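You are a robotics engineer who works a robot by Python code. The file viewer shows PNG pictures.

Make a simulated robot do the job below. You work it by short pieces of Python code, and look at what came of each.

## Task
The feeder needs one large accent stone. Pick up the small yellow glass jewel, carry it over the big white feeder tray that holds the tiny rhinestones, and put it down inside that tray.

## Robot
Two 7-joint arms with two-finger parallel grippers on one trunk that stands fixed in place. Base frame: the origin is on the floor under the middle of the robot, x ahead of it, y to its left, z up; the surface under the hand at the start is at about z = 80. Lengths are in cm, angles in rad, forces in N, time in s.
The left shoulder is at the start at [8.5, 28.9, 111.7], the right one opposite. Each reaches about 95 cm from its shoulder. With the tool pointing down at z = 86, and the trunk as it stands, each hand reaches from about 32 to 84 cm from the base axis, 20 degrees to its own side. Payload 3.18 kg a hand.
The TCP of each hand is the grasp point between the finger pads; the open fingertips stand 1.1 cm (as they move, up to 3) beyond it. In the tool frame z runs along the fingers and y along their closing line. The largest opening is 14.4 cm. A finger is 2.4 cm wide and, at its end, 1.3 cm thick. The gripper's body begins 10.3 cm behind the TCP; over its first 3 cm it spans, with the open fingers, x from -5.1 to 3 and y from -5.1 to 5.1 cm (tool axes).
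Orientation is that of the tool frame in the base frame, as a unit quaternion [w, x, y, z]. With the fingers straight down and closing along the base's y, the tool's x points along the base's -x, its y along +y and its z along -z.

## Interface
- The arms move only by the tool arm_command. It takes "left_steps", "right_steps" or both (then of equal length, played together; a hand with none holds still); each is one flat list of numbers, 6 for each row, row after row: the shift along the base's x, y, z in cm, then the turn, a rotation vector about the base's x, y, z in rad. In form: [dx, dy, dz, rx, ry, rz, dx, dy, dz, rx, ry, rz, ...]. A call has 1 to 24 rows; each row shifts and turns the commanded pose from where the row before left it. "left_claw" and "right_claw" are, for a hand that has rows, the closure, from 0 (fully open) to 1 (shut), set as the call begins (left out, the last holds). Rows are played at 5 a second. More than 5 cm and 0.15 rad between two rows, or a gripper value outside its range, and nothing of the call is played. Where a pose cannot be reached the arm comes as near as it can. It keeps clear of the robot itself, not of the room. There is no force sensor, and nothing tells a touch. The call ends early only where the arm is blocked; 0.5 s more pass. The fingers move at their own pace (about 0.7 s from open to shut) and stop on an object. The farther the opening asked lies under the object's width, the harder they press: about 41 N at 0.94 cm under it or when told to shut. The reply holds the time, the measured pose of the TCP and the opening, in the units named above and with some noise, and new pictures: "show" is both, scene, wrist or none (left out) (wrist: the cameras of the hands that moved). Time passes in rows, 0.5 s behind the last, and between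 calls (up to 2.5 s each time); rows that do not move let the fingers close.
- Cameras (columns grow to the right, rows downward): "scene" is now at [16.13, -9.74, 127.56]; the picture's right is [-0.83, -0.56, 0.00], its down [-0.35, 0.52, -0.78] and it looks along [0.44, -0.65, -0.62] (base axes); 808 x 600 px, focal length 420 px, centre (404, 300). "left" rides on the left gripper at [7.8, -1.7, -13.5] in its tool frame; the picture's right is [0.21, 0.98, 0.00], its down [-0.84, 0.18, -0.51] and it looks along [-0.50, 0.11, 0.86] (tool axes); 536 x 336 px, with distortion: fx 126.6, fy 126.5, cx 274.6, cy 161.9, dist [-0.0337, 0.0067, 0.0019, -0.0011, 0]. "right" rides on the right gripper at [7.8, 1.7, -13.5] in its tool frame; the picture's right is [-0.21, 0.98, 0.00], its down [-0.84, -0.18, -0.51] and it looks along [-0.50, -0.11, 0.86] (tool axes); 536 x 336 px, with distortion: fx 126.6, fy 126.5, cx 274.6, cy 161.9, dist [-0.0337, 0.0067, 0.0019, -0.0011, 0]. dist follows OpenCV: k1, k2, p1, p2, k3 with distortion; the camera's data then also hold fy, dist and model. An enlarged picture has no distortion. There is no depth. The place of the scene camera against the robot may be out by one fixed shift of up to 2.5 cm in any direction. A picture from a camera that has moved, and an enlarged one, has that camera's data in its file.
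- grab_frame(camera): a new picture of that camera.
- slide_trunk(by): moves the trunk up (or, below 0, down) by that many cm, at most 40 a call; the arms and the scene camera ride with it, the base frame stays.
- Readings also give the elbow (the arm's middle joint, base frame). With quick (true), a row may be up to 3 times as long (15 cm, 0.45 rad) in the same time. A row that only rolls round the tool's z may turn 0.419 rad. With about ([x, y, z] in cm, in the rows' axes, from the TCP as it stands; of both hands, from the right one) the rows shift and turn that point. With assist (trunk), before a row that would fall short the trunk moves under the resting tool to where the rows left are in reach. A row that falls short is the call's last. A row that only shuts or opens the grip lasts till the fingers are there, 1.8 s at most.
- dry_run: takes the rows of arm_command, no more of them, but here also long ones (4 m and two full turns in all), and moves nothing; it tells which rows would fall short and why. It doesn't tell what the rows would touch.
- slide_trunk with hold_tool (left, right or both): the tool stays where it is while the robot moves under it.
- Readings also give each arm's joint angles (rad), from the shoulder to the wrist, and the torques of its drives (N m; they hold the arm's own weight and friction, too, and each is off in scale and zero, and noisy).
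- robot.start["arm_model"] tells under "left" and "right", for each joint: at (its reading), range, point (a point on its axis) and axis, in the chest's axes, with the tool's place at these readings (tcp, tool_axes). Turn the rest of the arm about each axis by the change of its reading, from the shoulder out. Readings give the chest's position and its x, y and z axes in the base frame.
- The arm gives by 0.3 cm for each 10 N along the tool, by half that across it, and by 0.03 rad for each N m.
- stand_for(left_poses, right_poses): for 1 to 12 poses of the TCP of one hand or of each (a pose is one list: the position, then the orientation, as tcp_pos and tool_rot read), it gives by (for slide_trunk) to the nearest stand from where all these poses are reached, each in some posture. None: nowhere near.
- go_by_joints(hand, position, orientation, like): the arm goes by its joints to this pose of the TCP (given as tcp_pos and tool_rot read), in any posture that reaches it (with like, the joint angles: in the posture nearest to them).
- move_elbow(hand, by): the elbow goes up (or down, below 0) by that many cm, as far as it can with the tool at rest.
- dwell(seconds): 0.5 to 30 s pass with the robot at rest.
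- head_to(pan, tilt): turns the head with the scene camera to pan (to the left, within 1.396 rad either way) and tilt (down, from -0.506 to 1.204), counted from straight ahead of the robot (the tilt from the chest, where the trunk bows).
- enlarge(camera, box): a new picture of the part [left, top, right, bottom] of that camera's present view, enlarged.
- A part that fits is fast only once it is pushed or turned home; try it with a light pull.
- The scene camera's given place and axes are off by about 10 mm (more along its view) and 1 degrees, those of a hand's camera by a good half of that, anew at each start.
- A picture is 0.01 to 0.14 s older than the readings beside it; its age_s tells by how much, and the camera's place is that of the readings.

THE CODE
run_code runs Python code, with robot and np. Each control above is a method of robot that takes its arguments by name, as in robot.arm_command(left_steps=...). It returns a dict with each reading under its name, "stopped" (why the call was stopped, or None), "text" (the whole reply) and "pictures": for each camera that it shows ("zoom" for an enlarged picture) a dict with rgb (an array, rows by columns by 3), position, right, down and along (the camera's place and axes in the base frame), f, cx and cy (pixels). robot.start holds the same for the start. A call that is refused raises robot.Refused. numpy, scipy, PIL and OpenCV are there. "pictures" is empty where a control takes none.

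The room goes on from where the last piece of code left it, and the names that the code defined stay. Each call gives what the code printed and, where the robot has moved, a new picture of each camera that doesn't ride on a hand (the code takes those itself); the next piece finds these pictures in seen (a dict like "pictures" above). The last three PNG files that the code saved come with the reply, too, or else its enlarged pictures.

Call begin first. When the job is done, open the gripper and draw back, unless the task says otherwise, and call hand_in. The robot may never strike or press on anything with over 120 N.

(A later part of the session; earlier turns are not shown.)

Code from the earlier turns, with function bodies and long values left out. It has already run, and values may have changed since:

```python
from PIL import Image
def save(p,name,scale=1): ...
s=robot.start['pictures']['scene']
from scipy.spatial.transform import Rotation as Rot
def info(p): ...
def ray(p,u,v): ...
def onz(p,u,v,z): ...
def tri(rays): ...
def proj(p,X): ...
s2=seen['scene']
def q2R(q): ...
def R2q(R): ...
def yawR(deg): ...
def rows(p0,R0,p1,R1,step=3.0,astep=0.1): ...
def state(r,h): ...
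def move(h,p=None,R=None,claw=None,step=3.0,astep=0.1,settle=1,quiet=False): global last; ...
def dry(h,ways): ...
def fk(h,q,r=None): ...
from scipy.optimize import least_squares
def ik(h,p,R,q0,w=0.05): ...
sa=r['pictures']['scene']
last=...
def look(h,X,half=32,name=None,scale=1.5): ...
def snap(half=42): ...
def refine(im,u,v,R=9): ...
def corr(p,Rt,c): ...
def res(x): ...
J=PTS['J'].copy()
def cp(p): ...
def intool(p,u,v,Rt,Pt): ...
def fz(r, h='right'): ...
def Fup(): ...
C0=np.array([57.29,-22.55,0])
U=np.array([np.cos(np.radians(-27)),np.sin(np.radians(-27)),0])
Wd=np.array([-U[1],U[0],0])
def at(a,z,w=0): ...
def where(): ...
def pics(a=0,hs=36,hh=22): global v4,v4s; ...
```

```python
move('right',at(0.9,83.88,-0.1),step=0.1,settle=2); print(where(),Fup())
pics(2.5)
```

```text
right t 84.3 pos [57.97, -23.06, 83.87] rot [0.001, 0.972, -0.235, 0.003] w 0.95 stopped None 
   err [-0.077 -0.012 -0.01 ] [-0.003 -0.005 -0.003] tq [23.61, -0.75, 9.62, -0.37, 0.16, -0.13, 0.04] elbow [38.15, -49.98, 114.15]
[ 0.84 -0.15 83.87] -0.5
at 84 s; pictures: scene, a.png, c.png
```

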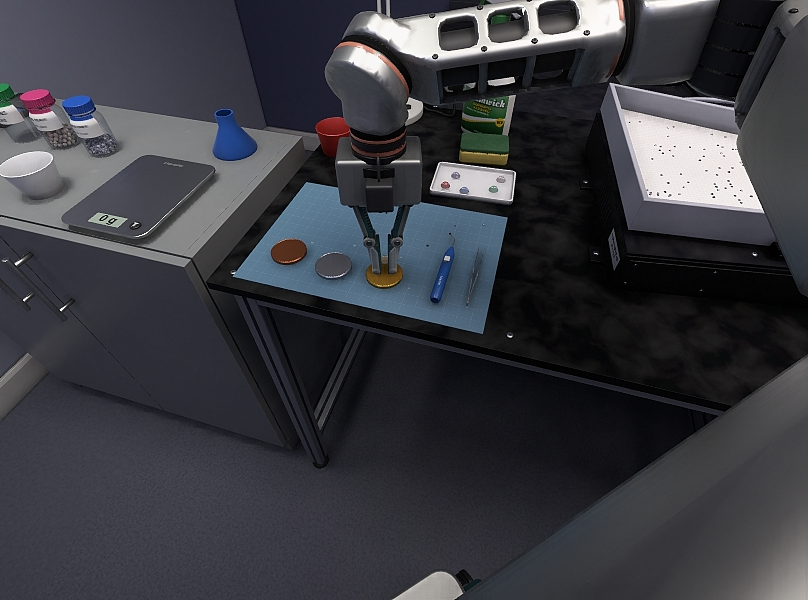

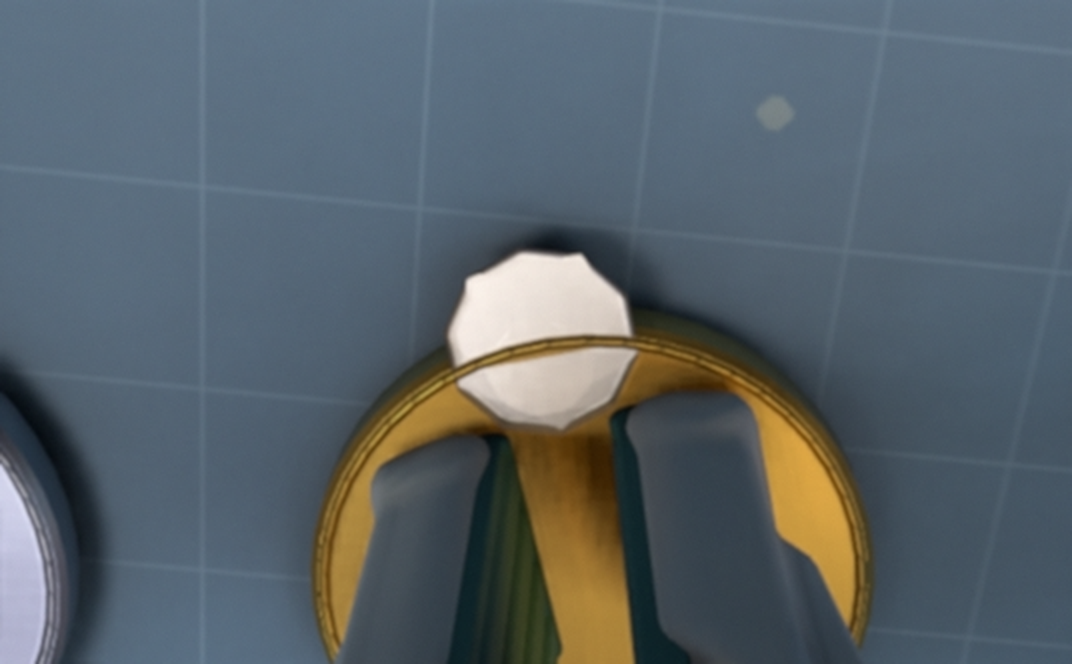

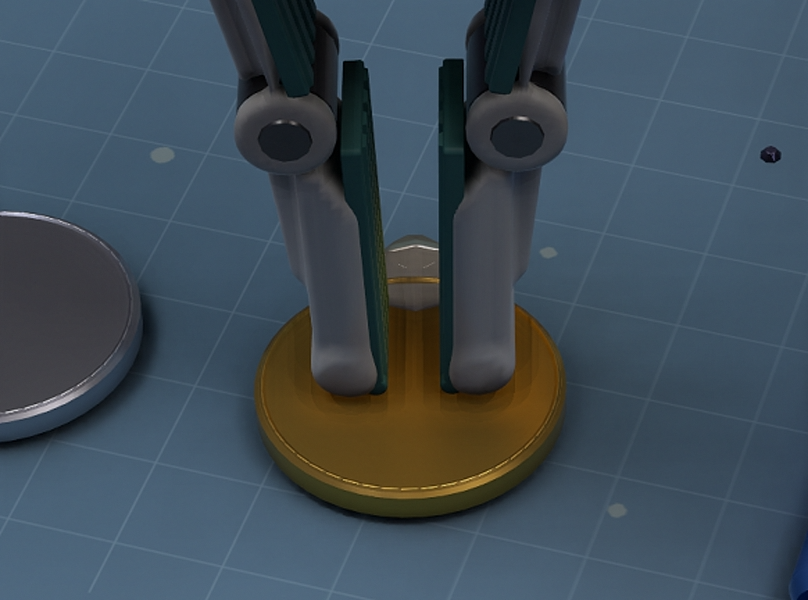

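```python
move('right',at(1.05,83.9,-0.1),step=0.1,settle=2); print(where(),Fup())
v4=cp(look('right',J+2.6*U,22,'b.png',2))
move('right',at(0.5,84.3,-0.1),step=0.15,settle=1,quiet=True)
move('right',at(0.5,85.6,-0.1),step=0.5,settle=2); print(where(),Fup())
pics(2.6)
```

```text
right t 85.2 pos [58.11, -23.07, 83.77] rot [0.001, 0.972, -0.235, 0.003] w 0.95 stopped None 
   err [-0.07   0.046 -0.13 ] [-0.003 -0.005 -0.003] tq [23.62, -1.13, 9.22, -0.79, 0.18, -0.09, -0.01] elbow [38.15, -49.98, 114.15]
[ 0.97 -0.09 83.77] -0.1
right t 87.7 pos [57.69, -22.8, 85.54] rot [0.0, 0.972, -0.235, 0.003] w 0.95 stopped None 
   err [-0.     0.066 -0.06 ] [-0.001 -0.006 -0.003] tq [23.89, -1.35, 9.47, -1.22, 0.28, 0.07, -0.01] elbow [38.2, -50.11, 114.78]
[ 0.47 -0.04 85.54] -0.8
at 88 s; pictures: scene, b.png, a.png, c.png
```

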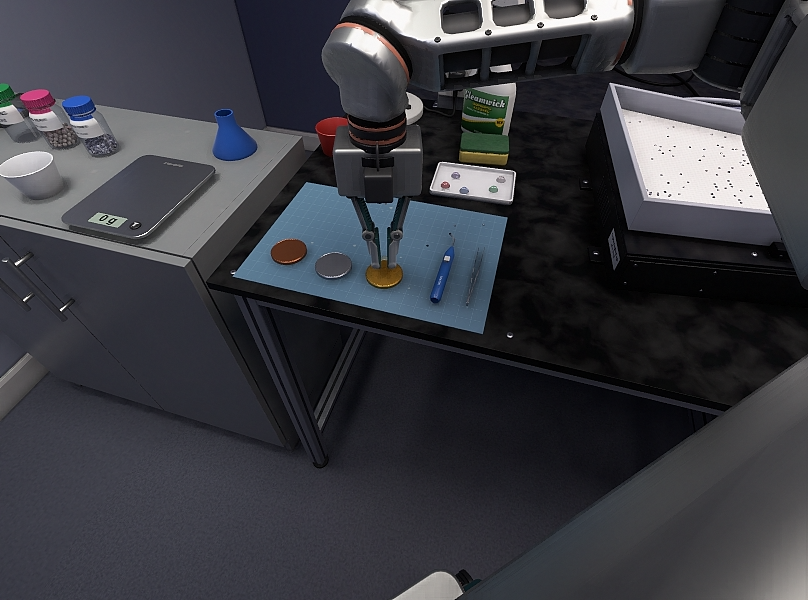

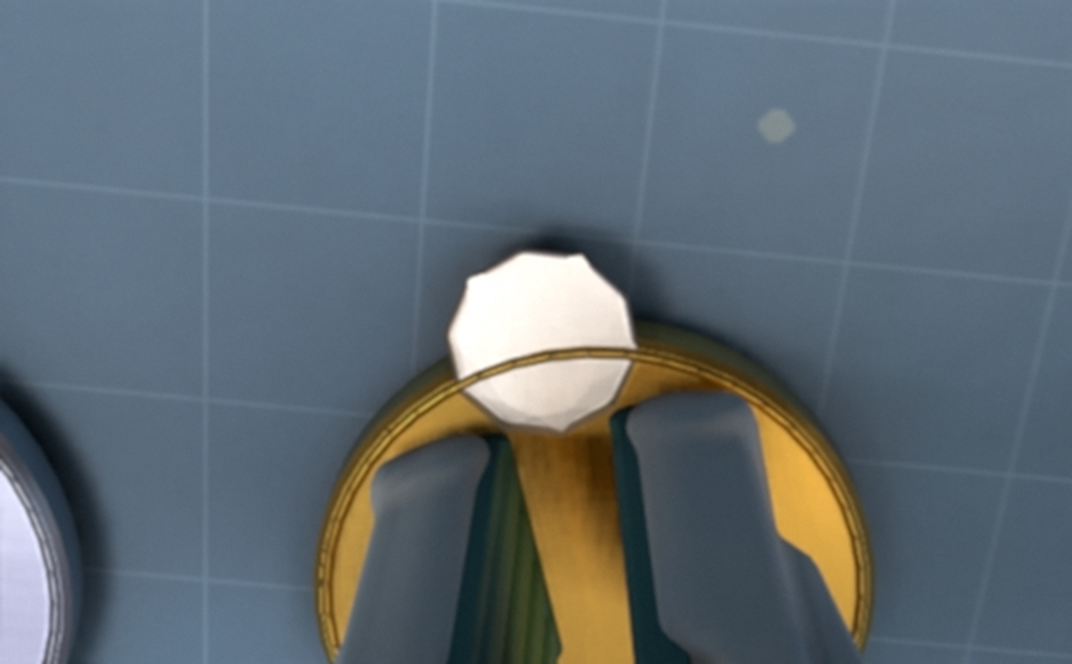

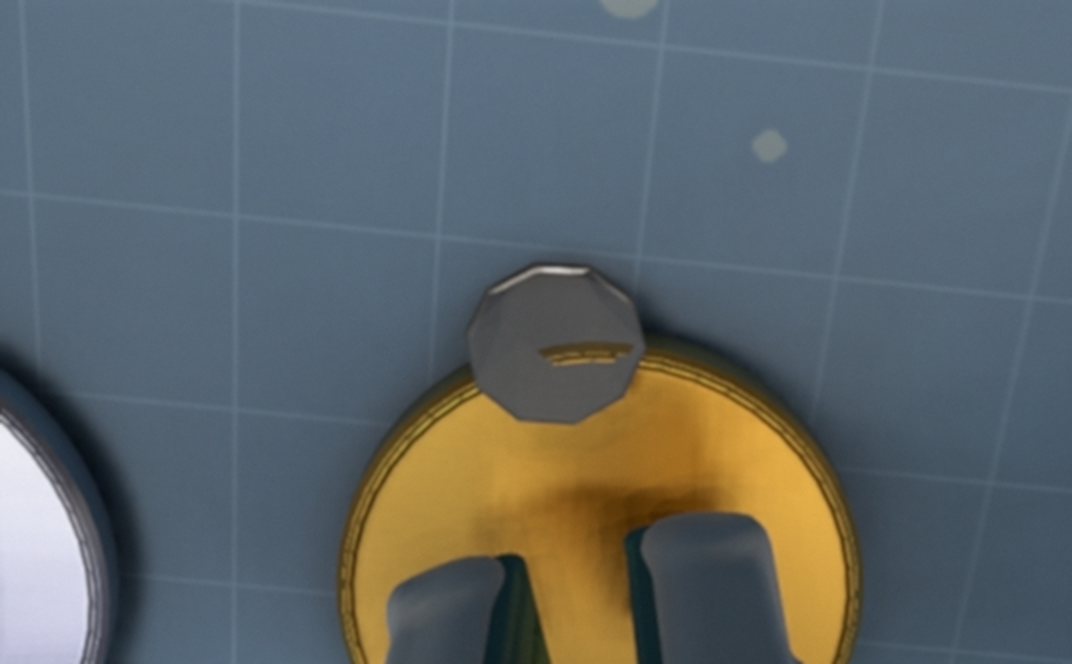

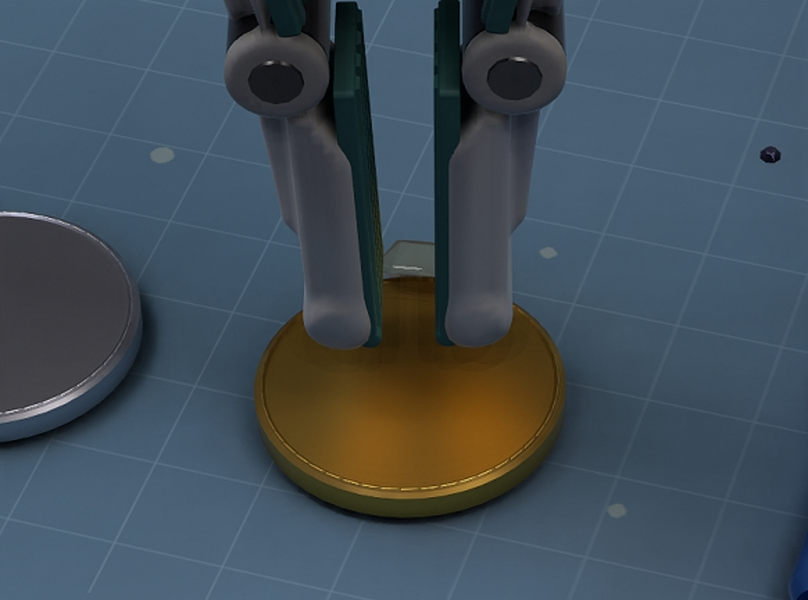

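```python
move('right',at(0.5,97,-0.1),step=2.5,settle=1,claw=0.5,quiet=True)
a=look('scene',J+2.8*U,25); 
dish=onz(seen['scene'],473,182,80.5); print(dish)
move('right',[60,-33,104],step=3,settle=2)
b=look('scene',dish,34)
c=look('right',dish,22); d=look('right',J+2.8*U,22)
M=Image.new('RGB',(1616,1100)); M.paste(Image.fromarray(a['rgb']),(0,0)); M.paste(Image.fromarray(b['rgb']),(808,0))
M.paste(Image.fromarray(d['rgb']).resize((804,498),Image.LANCZOS),(0,600)); M.paste(Image.fromarray(c['rgb']).resize((804,498),Image.LANCZOS),(808,600)); M.save('m.png')
p=robot.grab_frame(camera='right')['pictures']['right']; save(p,'r.png',2)
```

```text
[ 73.256 -49.336  80.5  ]
right t 90.9 pos [59.97, -33.03, 104.04] rot [-0.001, 0.972, -0.236, -0.003] w 7.25 stopped None 
   err [-0.03 -0.03  0.04] [ 0.003  0.005 -0.005] tq [22.56, -4.63, 8.58, -4.28, 0.13, 0.04, -0.04] elbow [33.06, -53.0, 124.22]
at 91 s; pictures: scene, m.png, r.png
```

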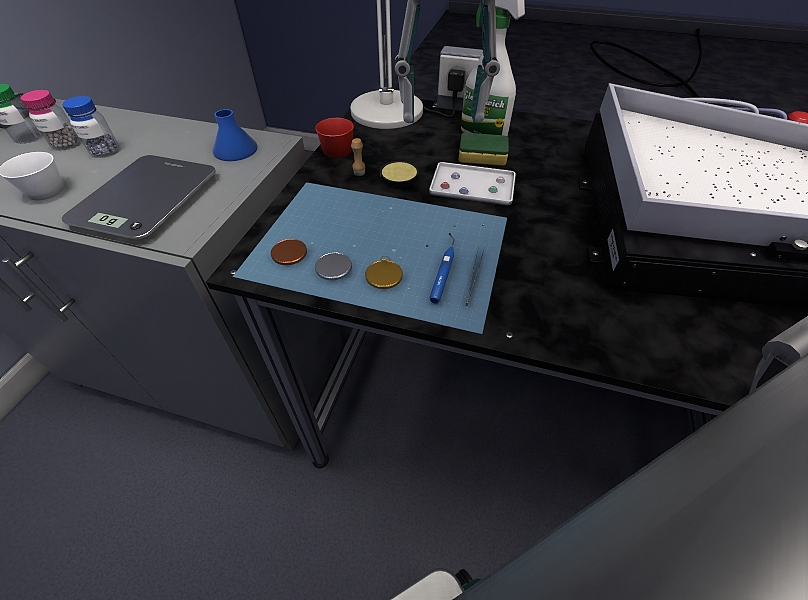

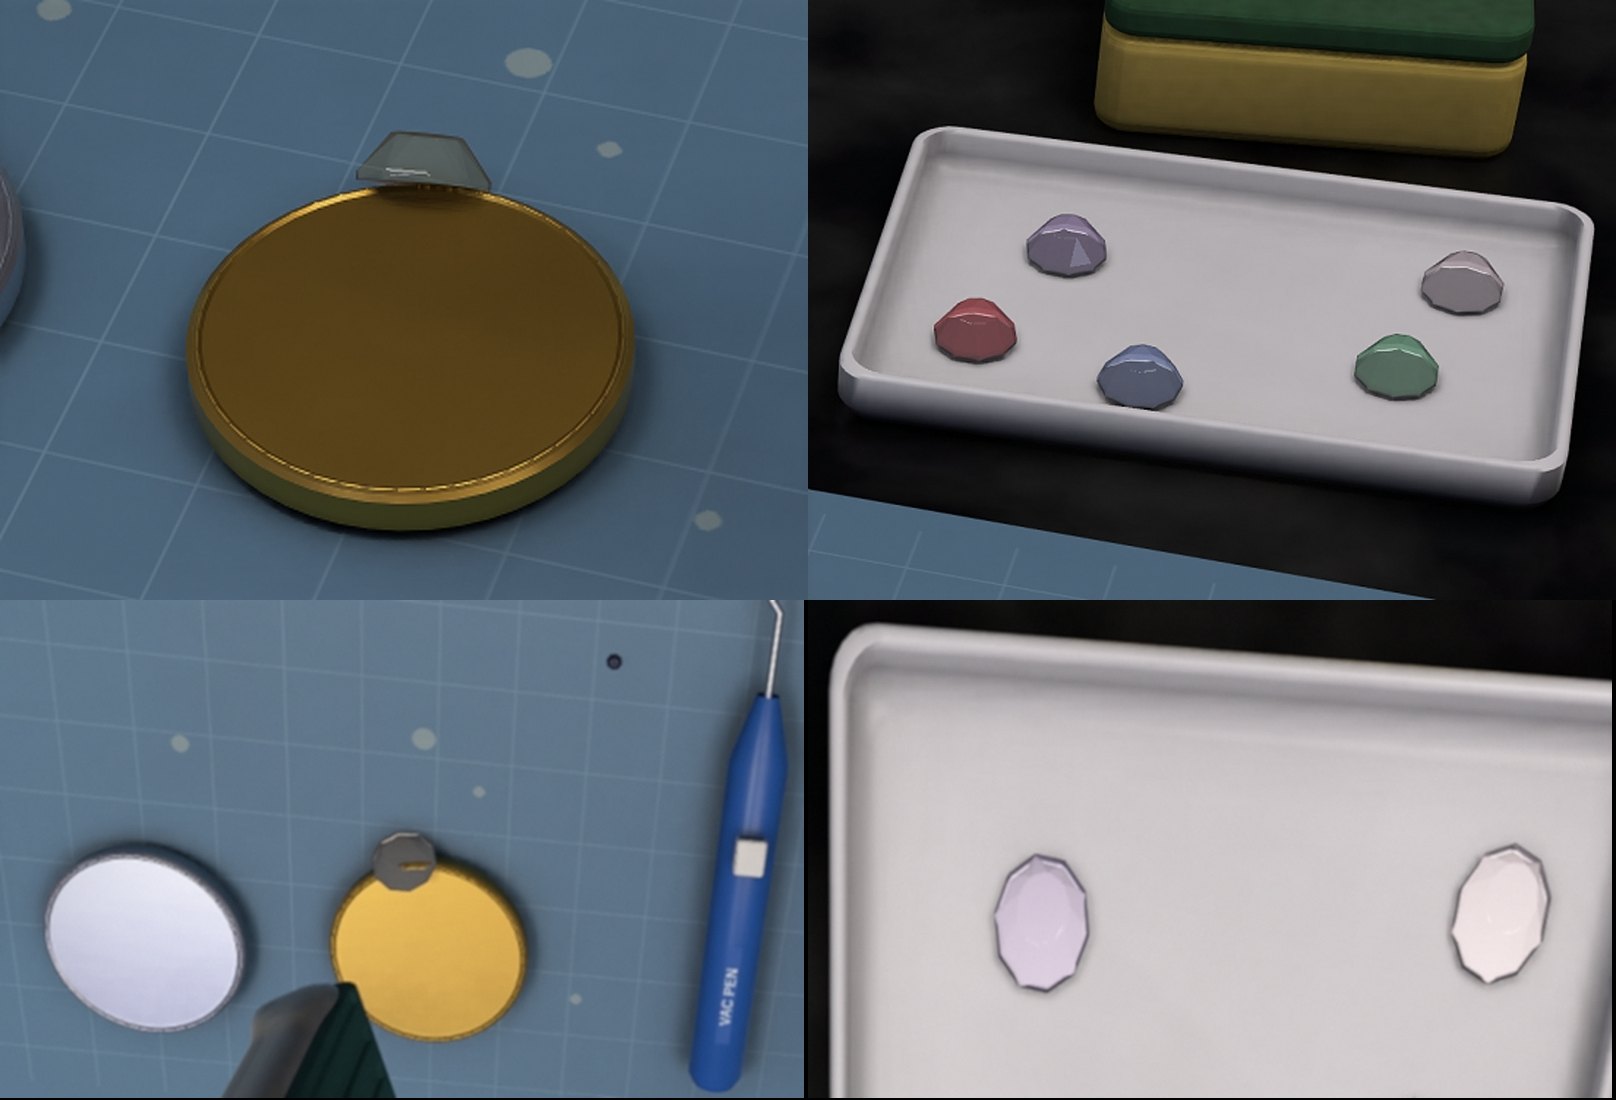

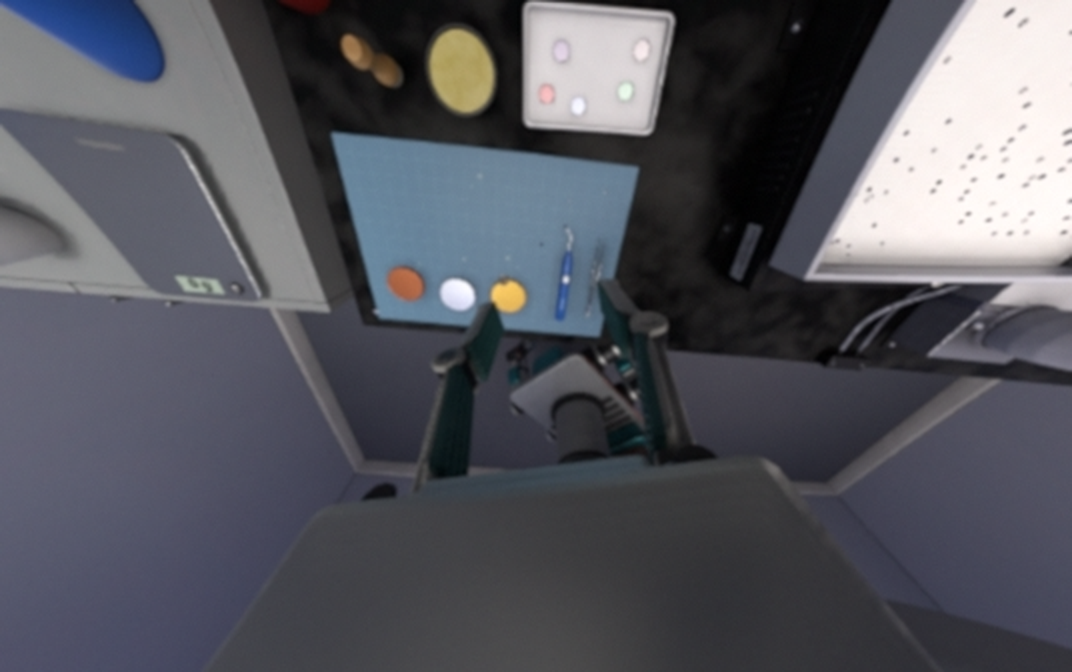

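```python
def col(p,u,v,r=4): return p['rgb'][v-r:v+r+1,u-r:u+r+1].reshape(-1,3).mean(0)
lin=lambda c:(c/255)**2.2
print('ours',col(a,425,152),'mat',col(a,330,140),lin(col(a,425,152))/lin(col(a,330,140)))
for n,(u,v) in dict(pale=(656,258),green=(590,341),red=(168,305),purple=(258,221)).items():
    print(n,col(b,u,v,2),lin(col(b,u,v,2))/lin(col(b,450,270)))
print('lamp',tri([ray(s,106,93),ray(s2,551,61),ray(sa,116,414)]), 'bottle top',tri([ray(s,246,106),ray(s2,657,96),ray(sa,244,413)]))
print('cup',onz(s2,466,205,85))
```

```text
ours [86.296 96.716 95.222] mat [ 74.383  98.877 120.519] [1.387 0.953 0.596]
pale [146.08 134.52 140.6 ] [0.631 0.555 0.588]
green [ 92.28 124.88 105.88] [0.23  0.472 0.315]
red [140.28  74.44  79.12] [0.577 0.151 0.166]
purple [122.64 109.   135.64] [0.429 0.35  0.544]
lamp (array([ 99.187, -45.009, 111.385]), [0.16, 0.09, 0.09]) bottle top (array([108.43 , -77.971, 101.318]), [0.35, 0.44, 0.3])
cup [ 98.108 -31.445  85.   ]
at 91 s; pictures: none, as the robot has not moved
```

```python
move('right',[68,-30,118],step=3,settle=2)
z=robot.enlarge(camera='right',box=[150,0,400,150])['pictures']['zoom']; save(z,'a.png',2.2)
move('right',at(3.0,100),step=3,settle=1,quiet=True)
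move('right',at(3.9,88),step=2,claw=0.8,settle=3)
v5=cp(look('right',J+2.8*U,22,'b.png',2)); v5s=look('scene',J+2.8*U+[0,0,1],30,'c.png',1)
```

```text
right t 93.0 pos [67.81, -29.79, 117.82] rot [0.0, 0.972, -0.236, -0.002] w 7.25 stopped None 
   err [-0.19  0.21 -0.18] [ 0.001  0.004 -0.005] tq [26.14, -2.14, 5.46, -5.51, 0.23, -0.22, 0.02] elbow [37.18, -38.99, 131.82]
right t 97.0 pos [60.49, -24.21, 87.8] rot [-0.002, 0.972, -0.236, 0.0] w 2.87 stopped None 
   err [-0.275  0.111 -0.2  ] [ 0.004 -0.001 -0.005] tq [23.7, -0.93, 9.49, -1.61, 0.14, -0.18, -0.01] elbow [38.4, -49.7, 116.26]
at 97 s; pictures: scene, a.png, b.png, c.png
```

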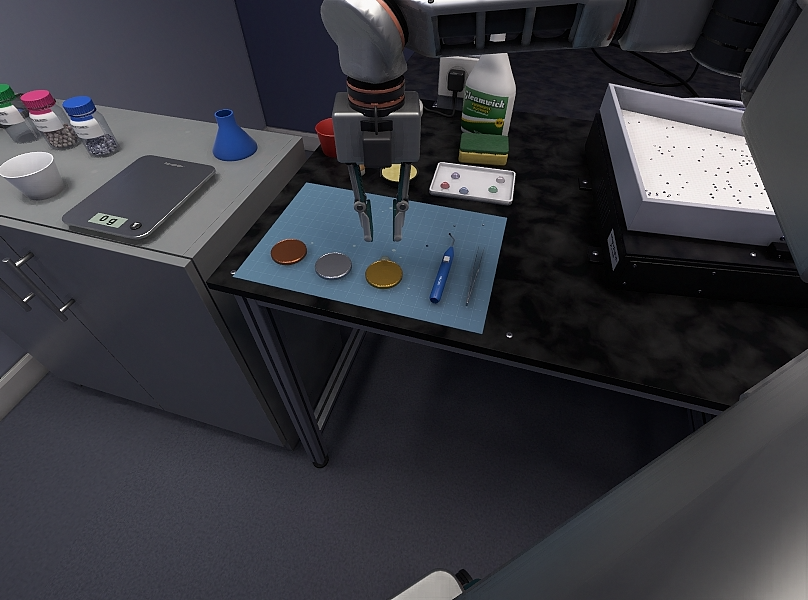

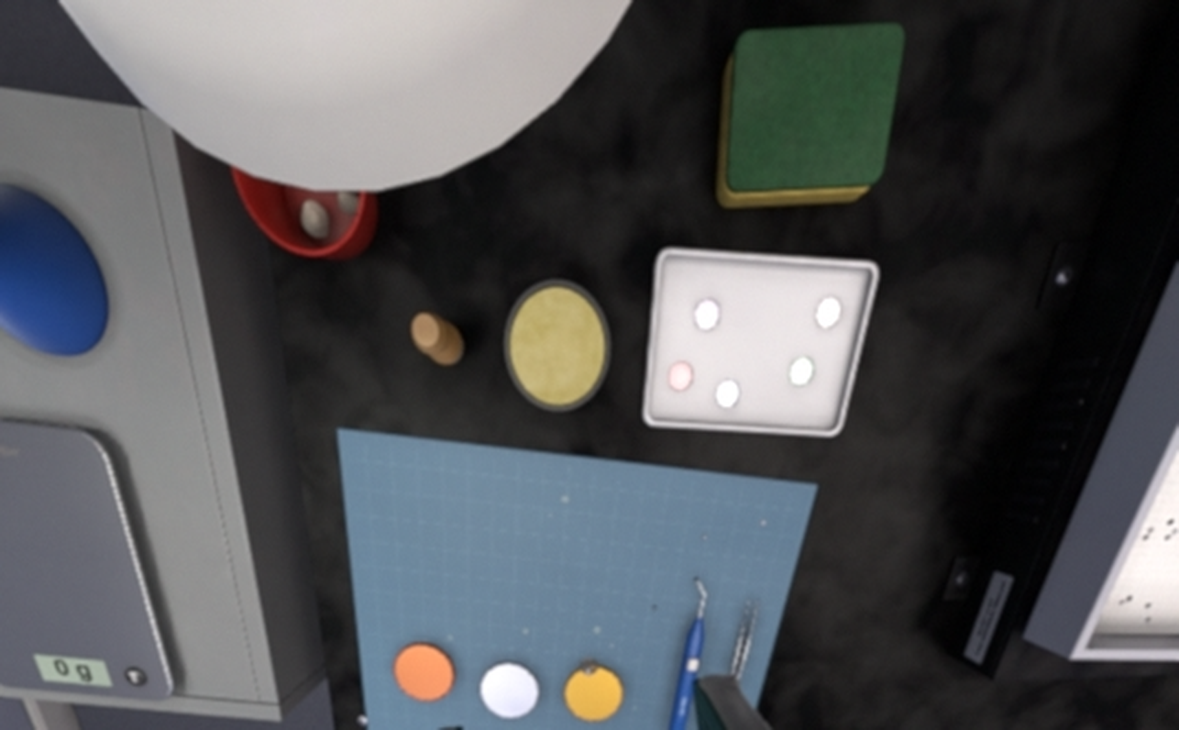

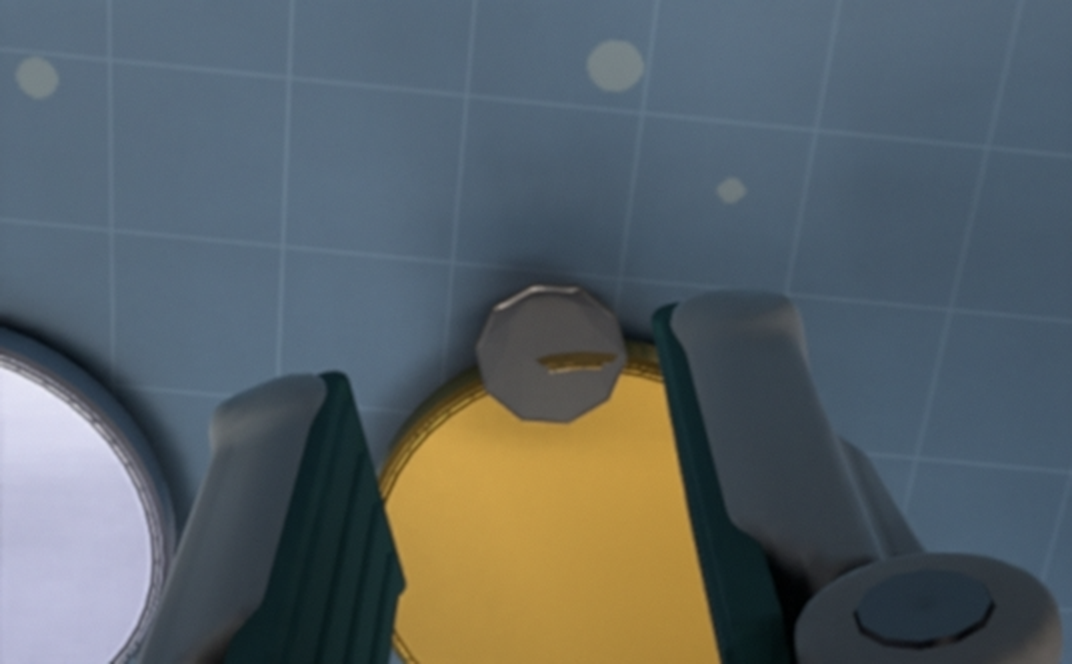

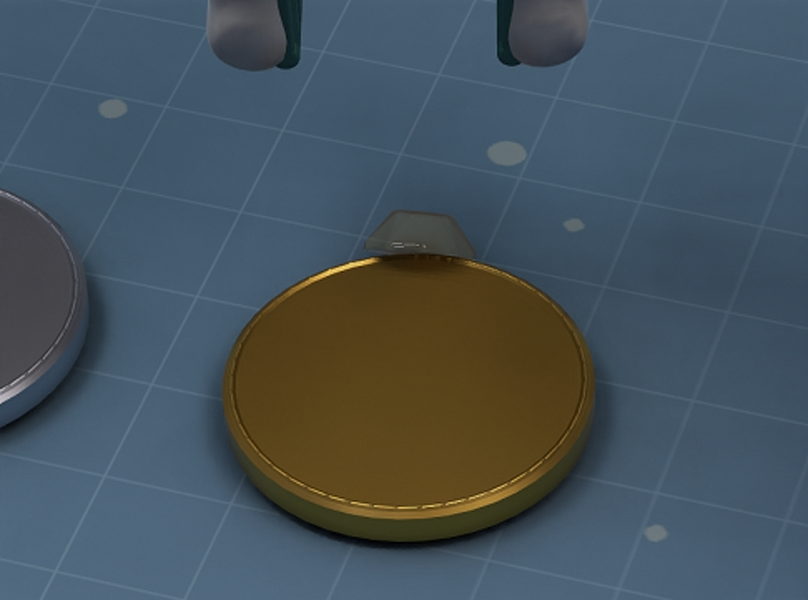

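```python
vv=np.array([(534,286),(578,286),(611,313),(626,356),(608,401),(565,422),(521,420),(488,391),(476,349),(494,309)])/2
vv4=np.array([(538,263),(588,266),(629,298),(646,345),(627,396),(576,423),(521,420),(479,388),(468,338),(487,291)])/2
def dec(x):
    t=np.radians(-36*np.arange(10))
    return x[:3]+Rot.from_rotvec(x[3:6]).apply(0.915*np.c_[np.cos(t),np.sin(t),0*t])
vprev=v4
def f(x):
    P=dec(x); return np.r_[np.concatenate([proj(v5,p)-w for p,w in zip(P,vv)]),np.concatenate([proj(vprev,p+np.r_[x[6:8],0])-w for p,w in zip(P,vv4)]),x[6:8]/0.05,(x[2]-80.82)/0.05]
R0=Rot.from_rotvec(Wd*np.radians(38))*Rot.from_euler('z',-27+5,degrees=True)
o=least_squares(f,np.r_[J+2.8*U,R0.as_rotvec(),0,0]); print(np.sqrt(np.mean(o.fun**2)),o.x)
P=dec(o.x); loc=lambda X:np.array([(X-C0)@U,(X-C0)@Wd,X[2]])
print('centre',loc(o.x[:3])); 
for p in P: print(loc(p))
n=Rot.from_rotvec(o.x[3:6]).apply([0,0,1]); print('normal',n@U,n@Wd,n[2])
# disc top ring from the previous picture
E=np.array([loc(onz(vprev,u/2,v/2,80.85)) for u,v in [(343,590),(856,580),(380,450),(450,390),(700,366),(790,430),(840,510)]])
cf=least_squares(lambda c:np.hypot(E[:,0]-c[0],E[:,1]-c[1])-c[2],[0,0,2.7]); print('disc',cf.x)
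print(where())
Rt=q2R(last['right_tool_rot']);Pt=np.array(last['right_tcp_pos'])
for u,v in[(346,374),(404,588),(654,315)]:
    o_,d_=intool(v5,u/2,v/2,Rt,Pt); print((o_+d_*(2.85-o_[2])/d_[2]).round(2))
```

```text
1.0742193629195171 [ 59.676 -23.961  80.752   0.315   0.769  -0.398   0.056  -0.116]
centre [ 2.767 -0.174 80.752]
[ 3.393 -0.092 80.09 ]
[ 3.27  -0.641 80.147]
[ 2.954 -1.012 80.435]
[ 2.567 -1.062 80.844]
[ 2.256 -0.774 81.218]
[ 2.14  -0.256 81.414]
[ 2.264  0.293 81.357]
[ 2.58   0.663 81.069]
[ 2.967  0.714 80.66 ]
[ 3.278  0.425 80.287]
normal 0.7287669706574456 -0.09386275355452632 0.6782982279012175
disc [ 0.109 -0.063  2.723]
[ 3.6  -0.03 87.8 ]
[ 1.22 -1.4   2.85]
[-1.19 -1.45  2.85]
[1.2  1.55 2.85]
at 97 s; pictures: none, as the robot has not moved
```

```python
move('right',at(4.35,85.0,-0.2),yawR(150),claw=0.833,step=0.8,settle=2); print(where())
move('right',at(4.35,83.7,-0.2),step=0.3,settle=2); print(where(),Fup())
pics(3.0,30)
```

```text
right t 98.3 pos [61.0, -24.66, 84.87] rot [-0.002, 0.966, -0.259, -0.002] w 2.39 stopped None 
   err [-0.075  0.043 -0.13 ] [ 0.005  0.003 -0.   ] tq [23.88, -0.43, 9.18, -0.58, 0.18, -0.18, -0.01] elbow [38.35, -49.76, 114.41]
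[ 4.26 -0.2  84.87]
right t 99.8 pos [60.9, -24.56, 83.63] rot [-0.002, 0.966, -0.259, -0.002] w 2.43 stopped None 
   err [-0.175  0.143 -0.07 ] [ 0.005  0.003 -0.   ] tq [24.13, -0.7, 9.17, -0.78, 0.25, -0.13, -0.04] elbow [38.74, -49.43, 113.67]
[ 4.13 -0.15 83.63] -0.8
at 100 s; pictures: scene, a.png, c.png
```

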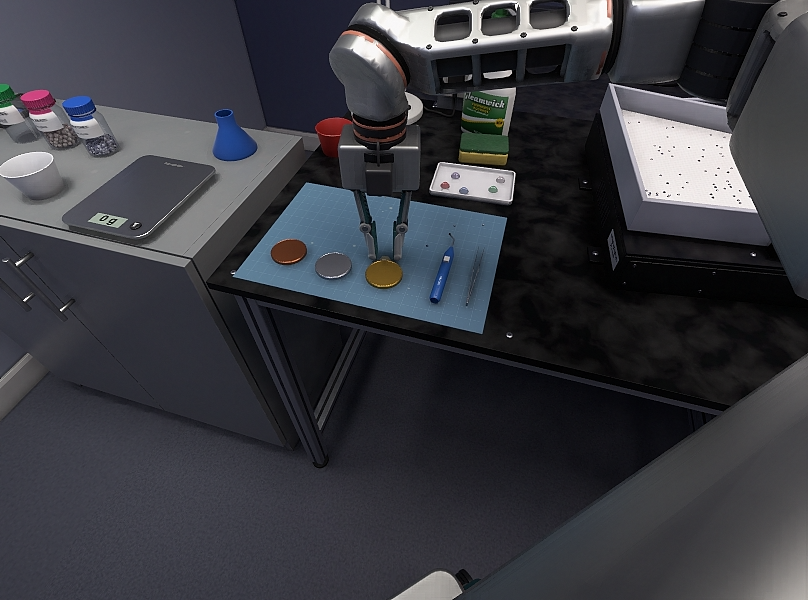

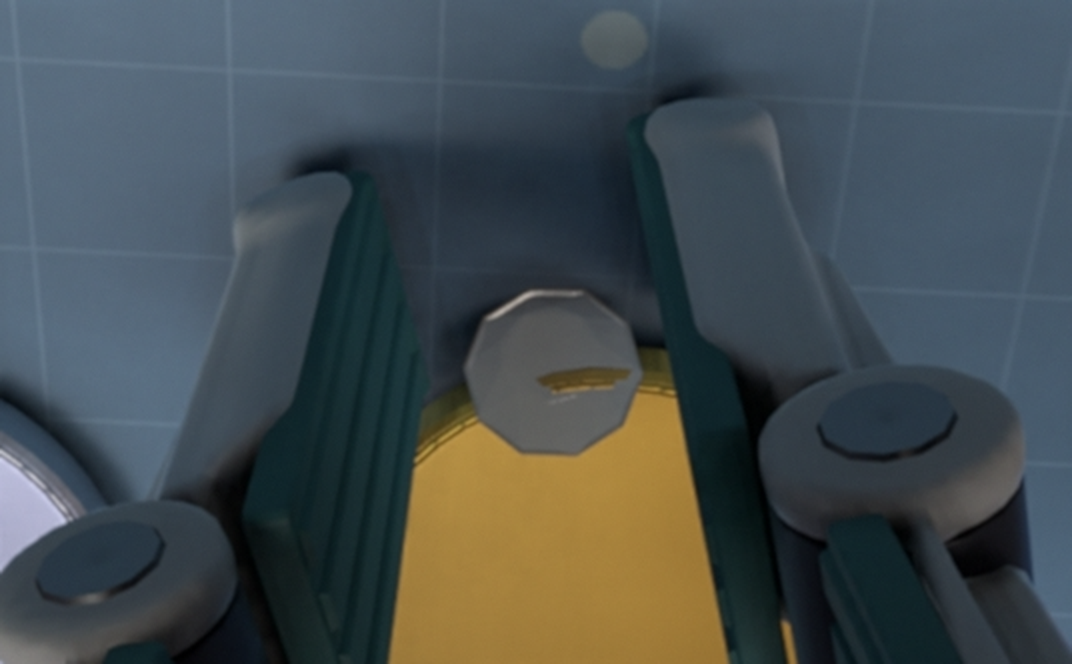

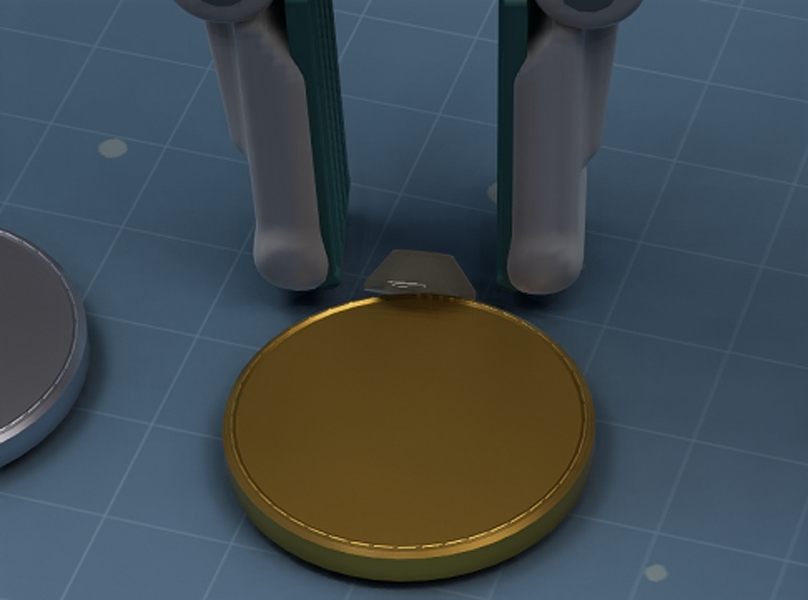

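```python
move('right',claw=0.856,settle=2,quiet=True); print(where(),last['right_grip_width'])
for z in (83.5,83.35,83.2,83.05,82.9):
    move('right',at(4.2,z,-0.2),settle=1,quiet=True); print(z,where(),Fup())
    if Fup()>3: break
pics(3.0,30)
```

```text
[ 4.12 -0.17 83.63] 2.12
83.5 [ 4.23 -0.33 83.53] -1.2
83.35 [ 4.05 -0.28 83.35] -0.8
83.2 [ 4.04 -0.22 83.15] -0.6
83.05 [ 4.07 -0.27 83.1 ] 0.4
82.9 [ 4.07 -0.27 83.1 ] 3.8
at 103 s; pictures: scene, a.png, c.png
```

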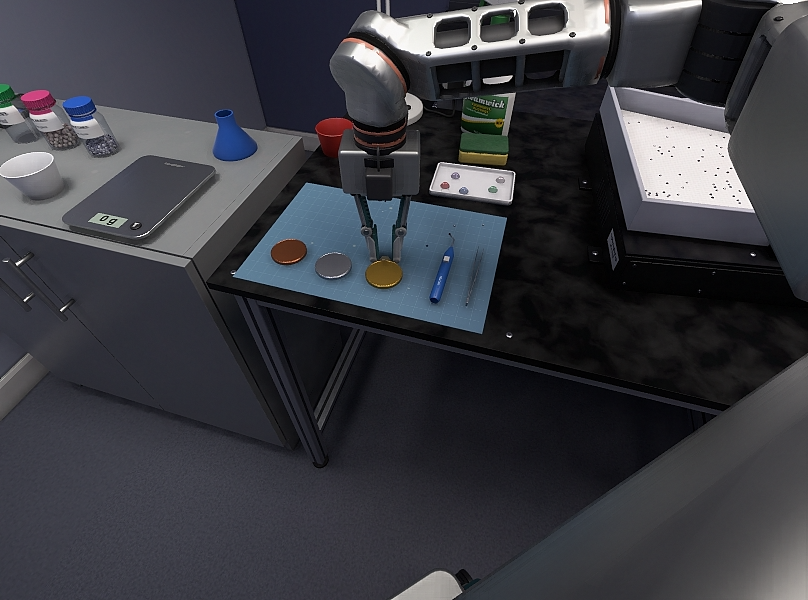

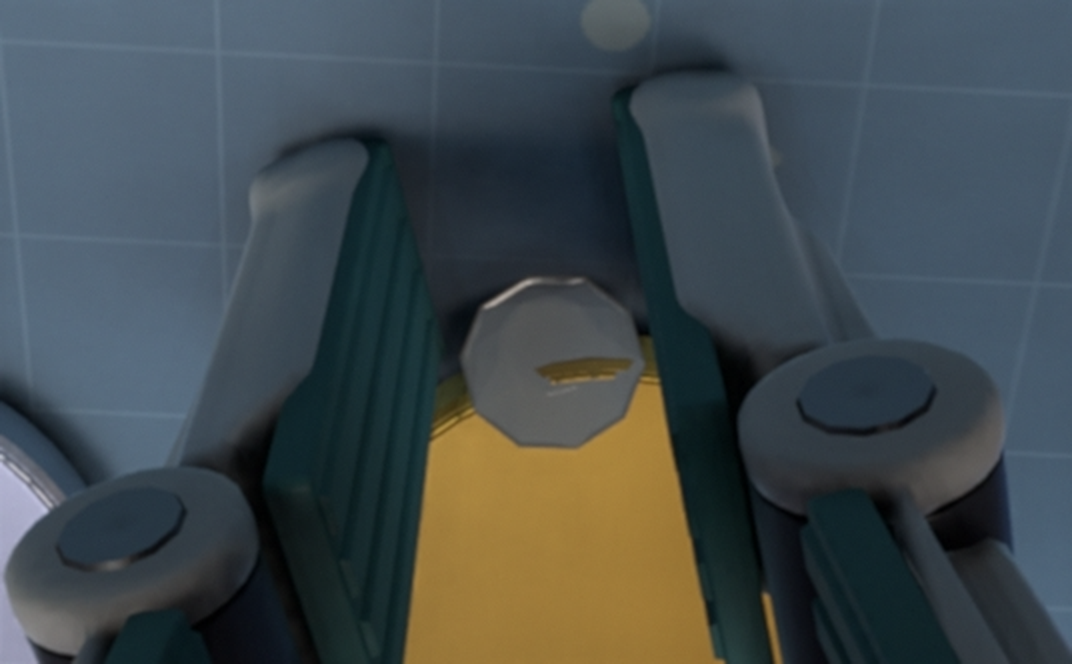

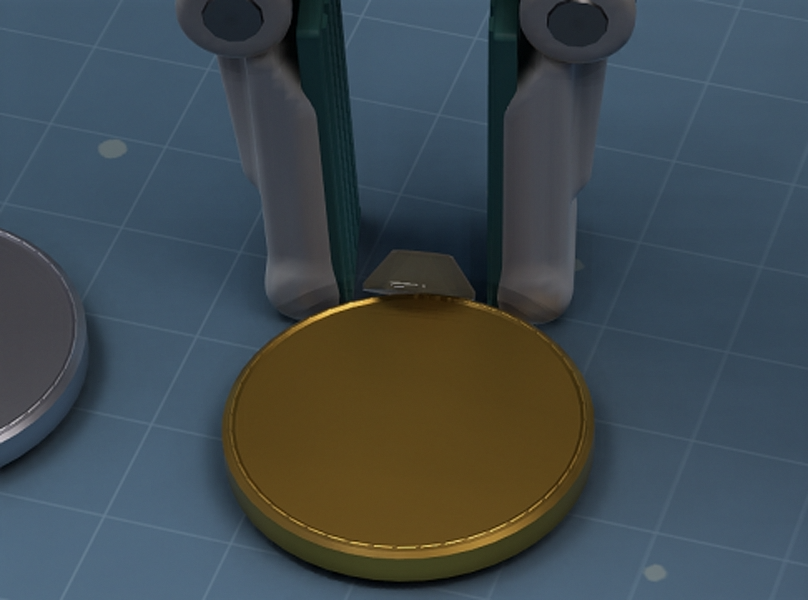

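```python
def disc_scene():
    z=robot.enlarge(camera='scene',box=[345,236,425,296])['pictures']['zoom']; im=z['rgb'].astype(float)
    m=(im[:,:,0]-im[:,:,2]>5); 
    cols=range(370,430); ys=[np.nonzero(m[:,c])[0].max() for c in cols]
    return round(np.mean(ys),1)
print(disc_scene())
move('right',at(4.15,83.28,-0.2),settle=1,quiet=True); print(where(),Fup(),disc_scene())
for a_ in (4.0,3.88,3.76):
    move('right',at(a_,83.28,-0.2),settle=1,quiet=True); print(a_,where(),Fup(),last['right_joint torques'],disc_scene())
pics(3.0,30)
```

```text
530.9
[ 4.07 -0.27 83.09] -1.8 530.9
4.0 [ 4.01 -0.27 83.1 ] -1.1 [24.17, -0.28, 9.5, -0.6, 0.16, -0.11, 0.01] 531.0
3.88 [ 3.63 -0.19 83.21] -1.1 [24.22, -0.3, 9.45, -0.39, 0.34, 0.01, -0.02] 534.3
3.76 [ 3.64 -0.2  83.36] -1.6 [24.55, -0.37, 9.52, -0.14, 0.31, 0.0, 0.0] 539.6
at 106 s; pictures: scene, a.png, c.png
```

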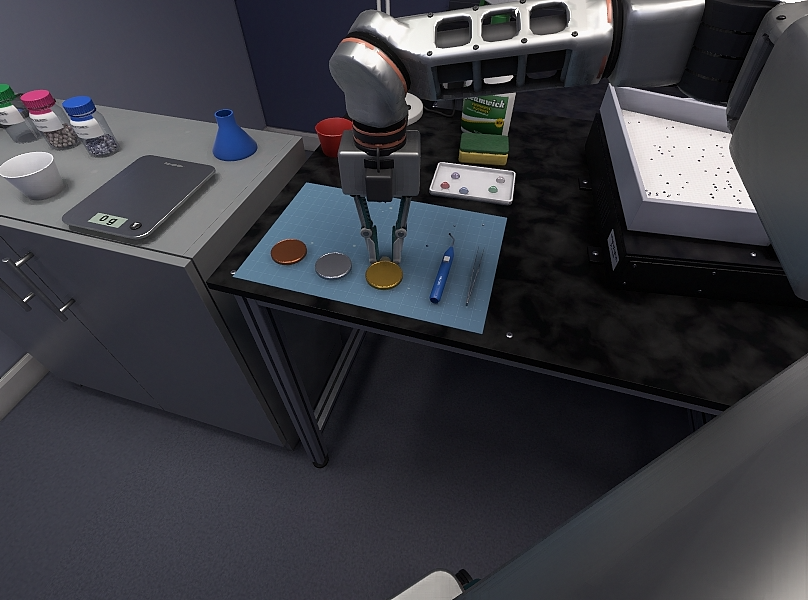

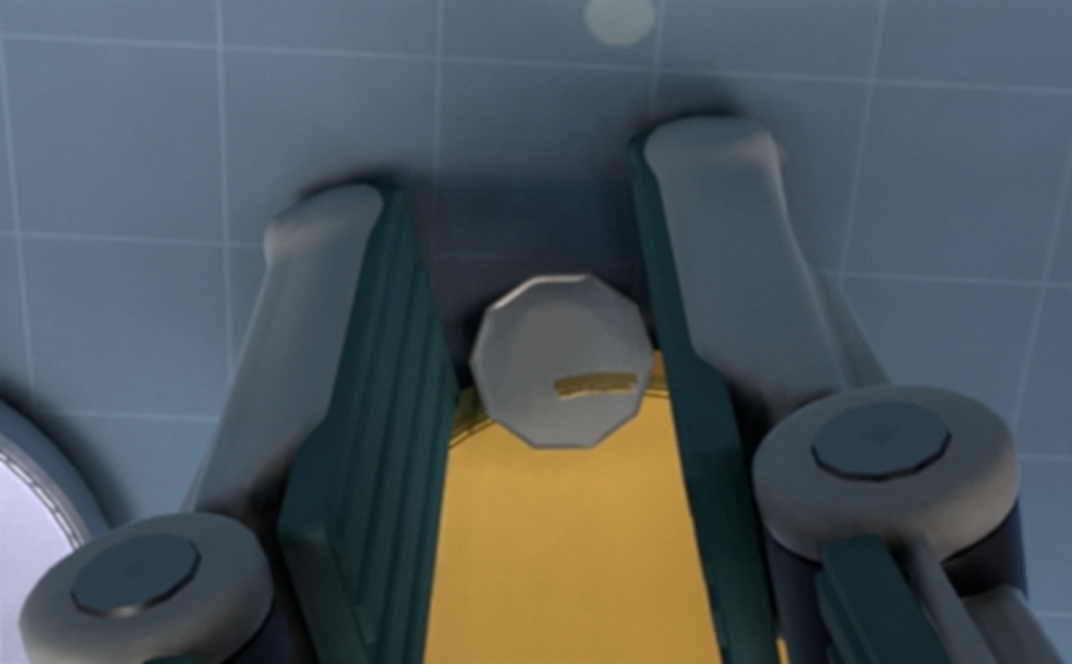

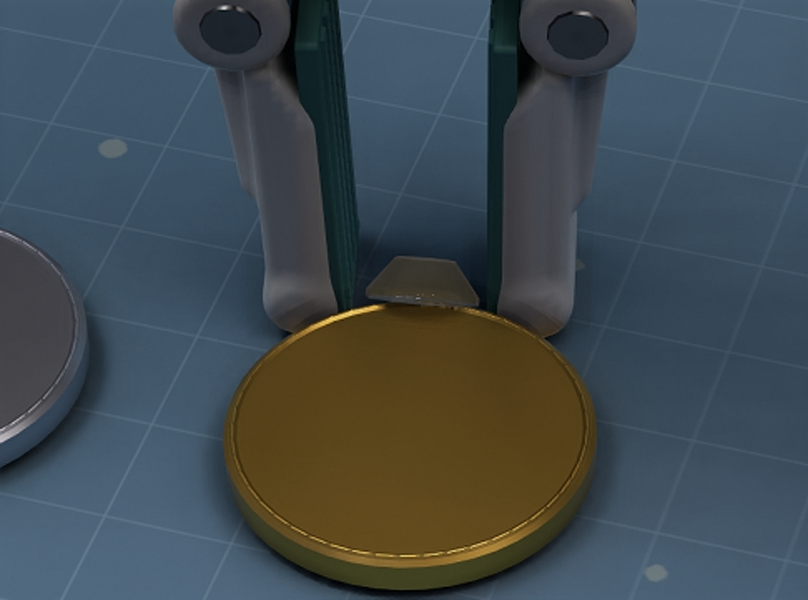

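```python
for a_ in (3.62,3.5):
    move('right',at(a_,83.22,-0.26),settle=1,quiet=True); print(a_,where(),Fup(),disc_scene())
pics(3.0,30)
```

```text
3.62 [ 3.51 -0.29 83.07] 0.2 551.0
3.5 [ 3.5  -0.3  83.06] -1.3 551.4
at 107 s; pictures: scene, a.png, c.png
```

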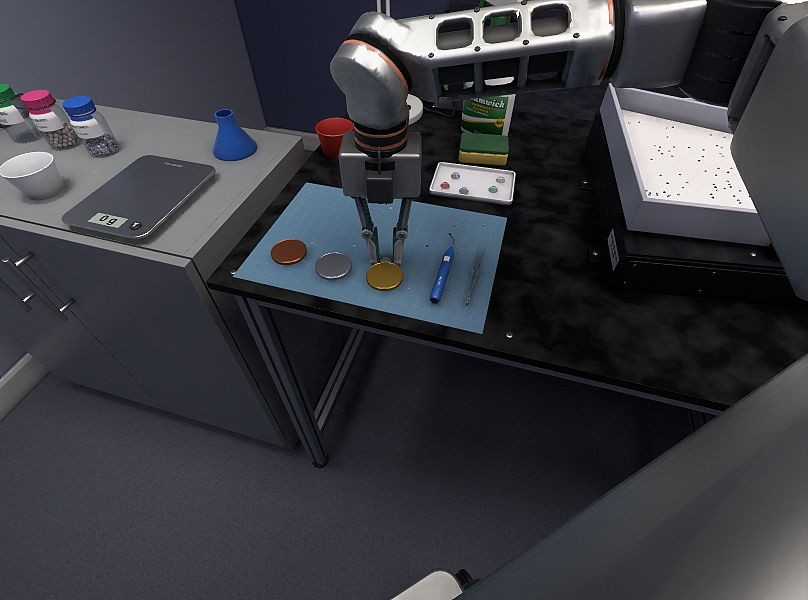

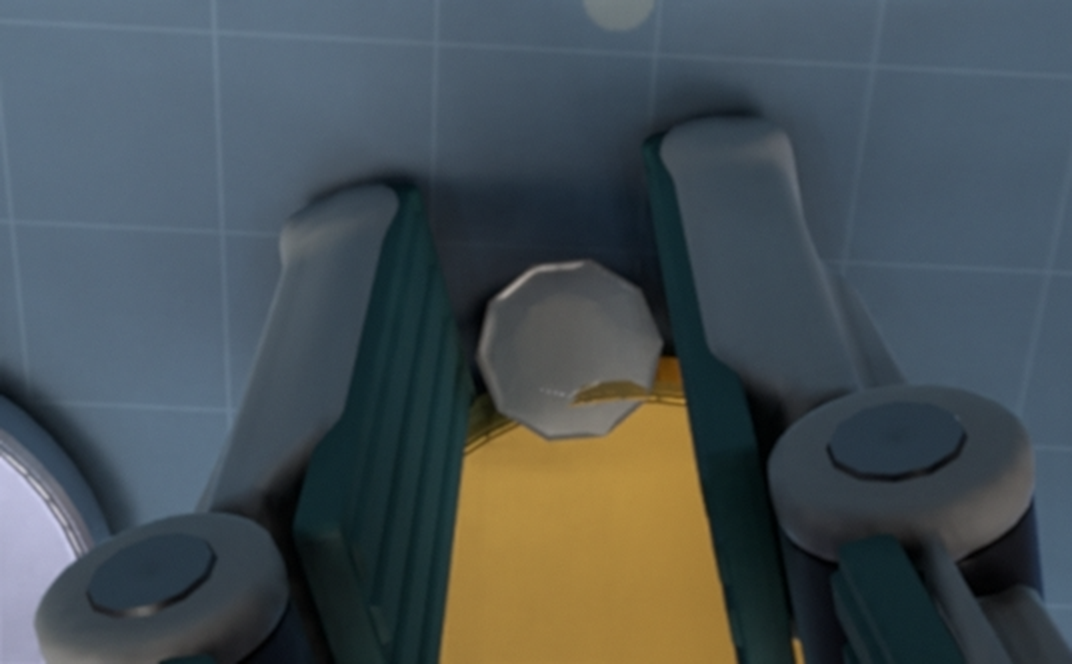

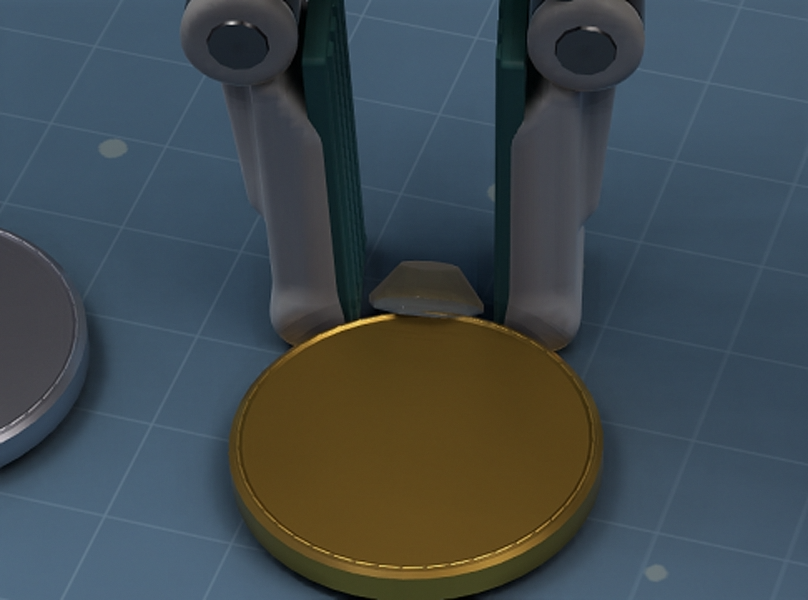

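```python
move('right',claw=0.904,settle=4); print(where(),Fup())
look('right',J+3*U,22,'b.png',2)
move('right',at(3.7,83.6,-0.26),step=0.15,settle=1)
move('right',at(3.8,85.0,-0.26),step=0.3,settle=2)
pics(3.0,30)
```

```text
right t 108.5 pos [60.11, -24.33, 83.1] rot [-0.002, 0.966, -0.259, -0.002] w 1.77 stopped None 
   err [-0.18   0.041 -0.12 ] [ 0.005  0.003 -0.   ] tq [24.86, -1.32, 9.41, -0.5, 0.28, -0.07, 0.01] elbow [38.59, -49.77, 113.42]
[ 3.32 -0.31 83.1 ] -1.9
right t 109.5 pos [60.13, -24.38, 83.54] rot [-0.002, 0.966, -0.259, -0.002] w 1.77 stopped None 
   err [-0.339  0.081 -0.06 ] [ 0.005  0.003 -0.   ] tq [24.78, -1.53, 9.47, -1.19, 0.41, 0.07, -0.05] elbow [38.45, -50.17, 113.82]
right t 110.9 pos [60.44, -24.57, 85.01] rot [-0.002, 0.966, -0.259, -0.002] w 1.77 stopped None 
   err [-0.118 -0.063  0.01 ] [ 0.005  0.003 -0.   ] tq [25.05, -1.38, 9.13, -1.19, 0.28, 0.0, 0.01] elbow [38.59, -49.69, 114.24]
at 111 s; pictures: scene, b.png, a.png, c.png
```

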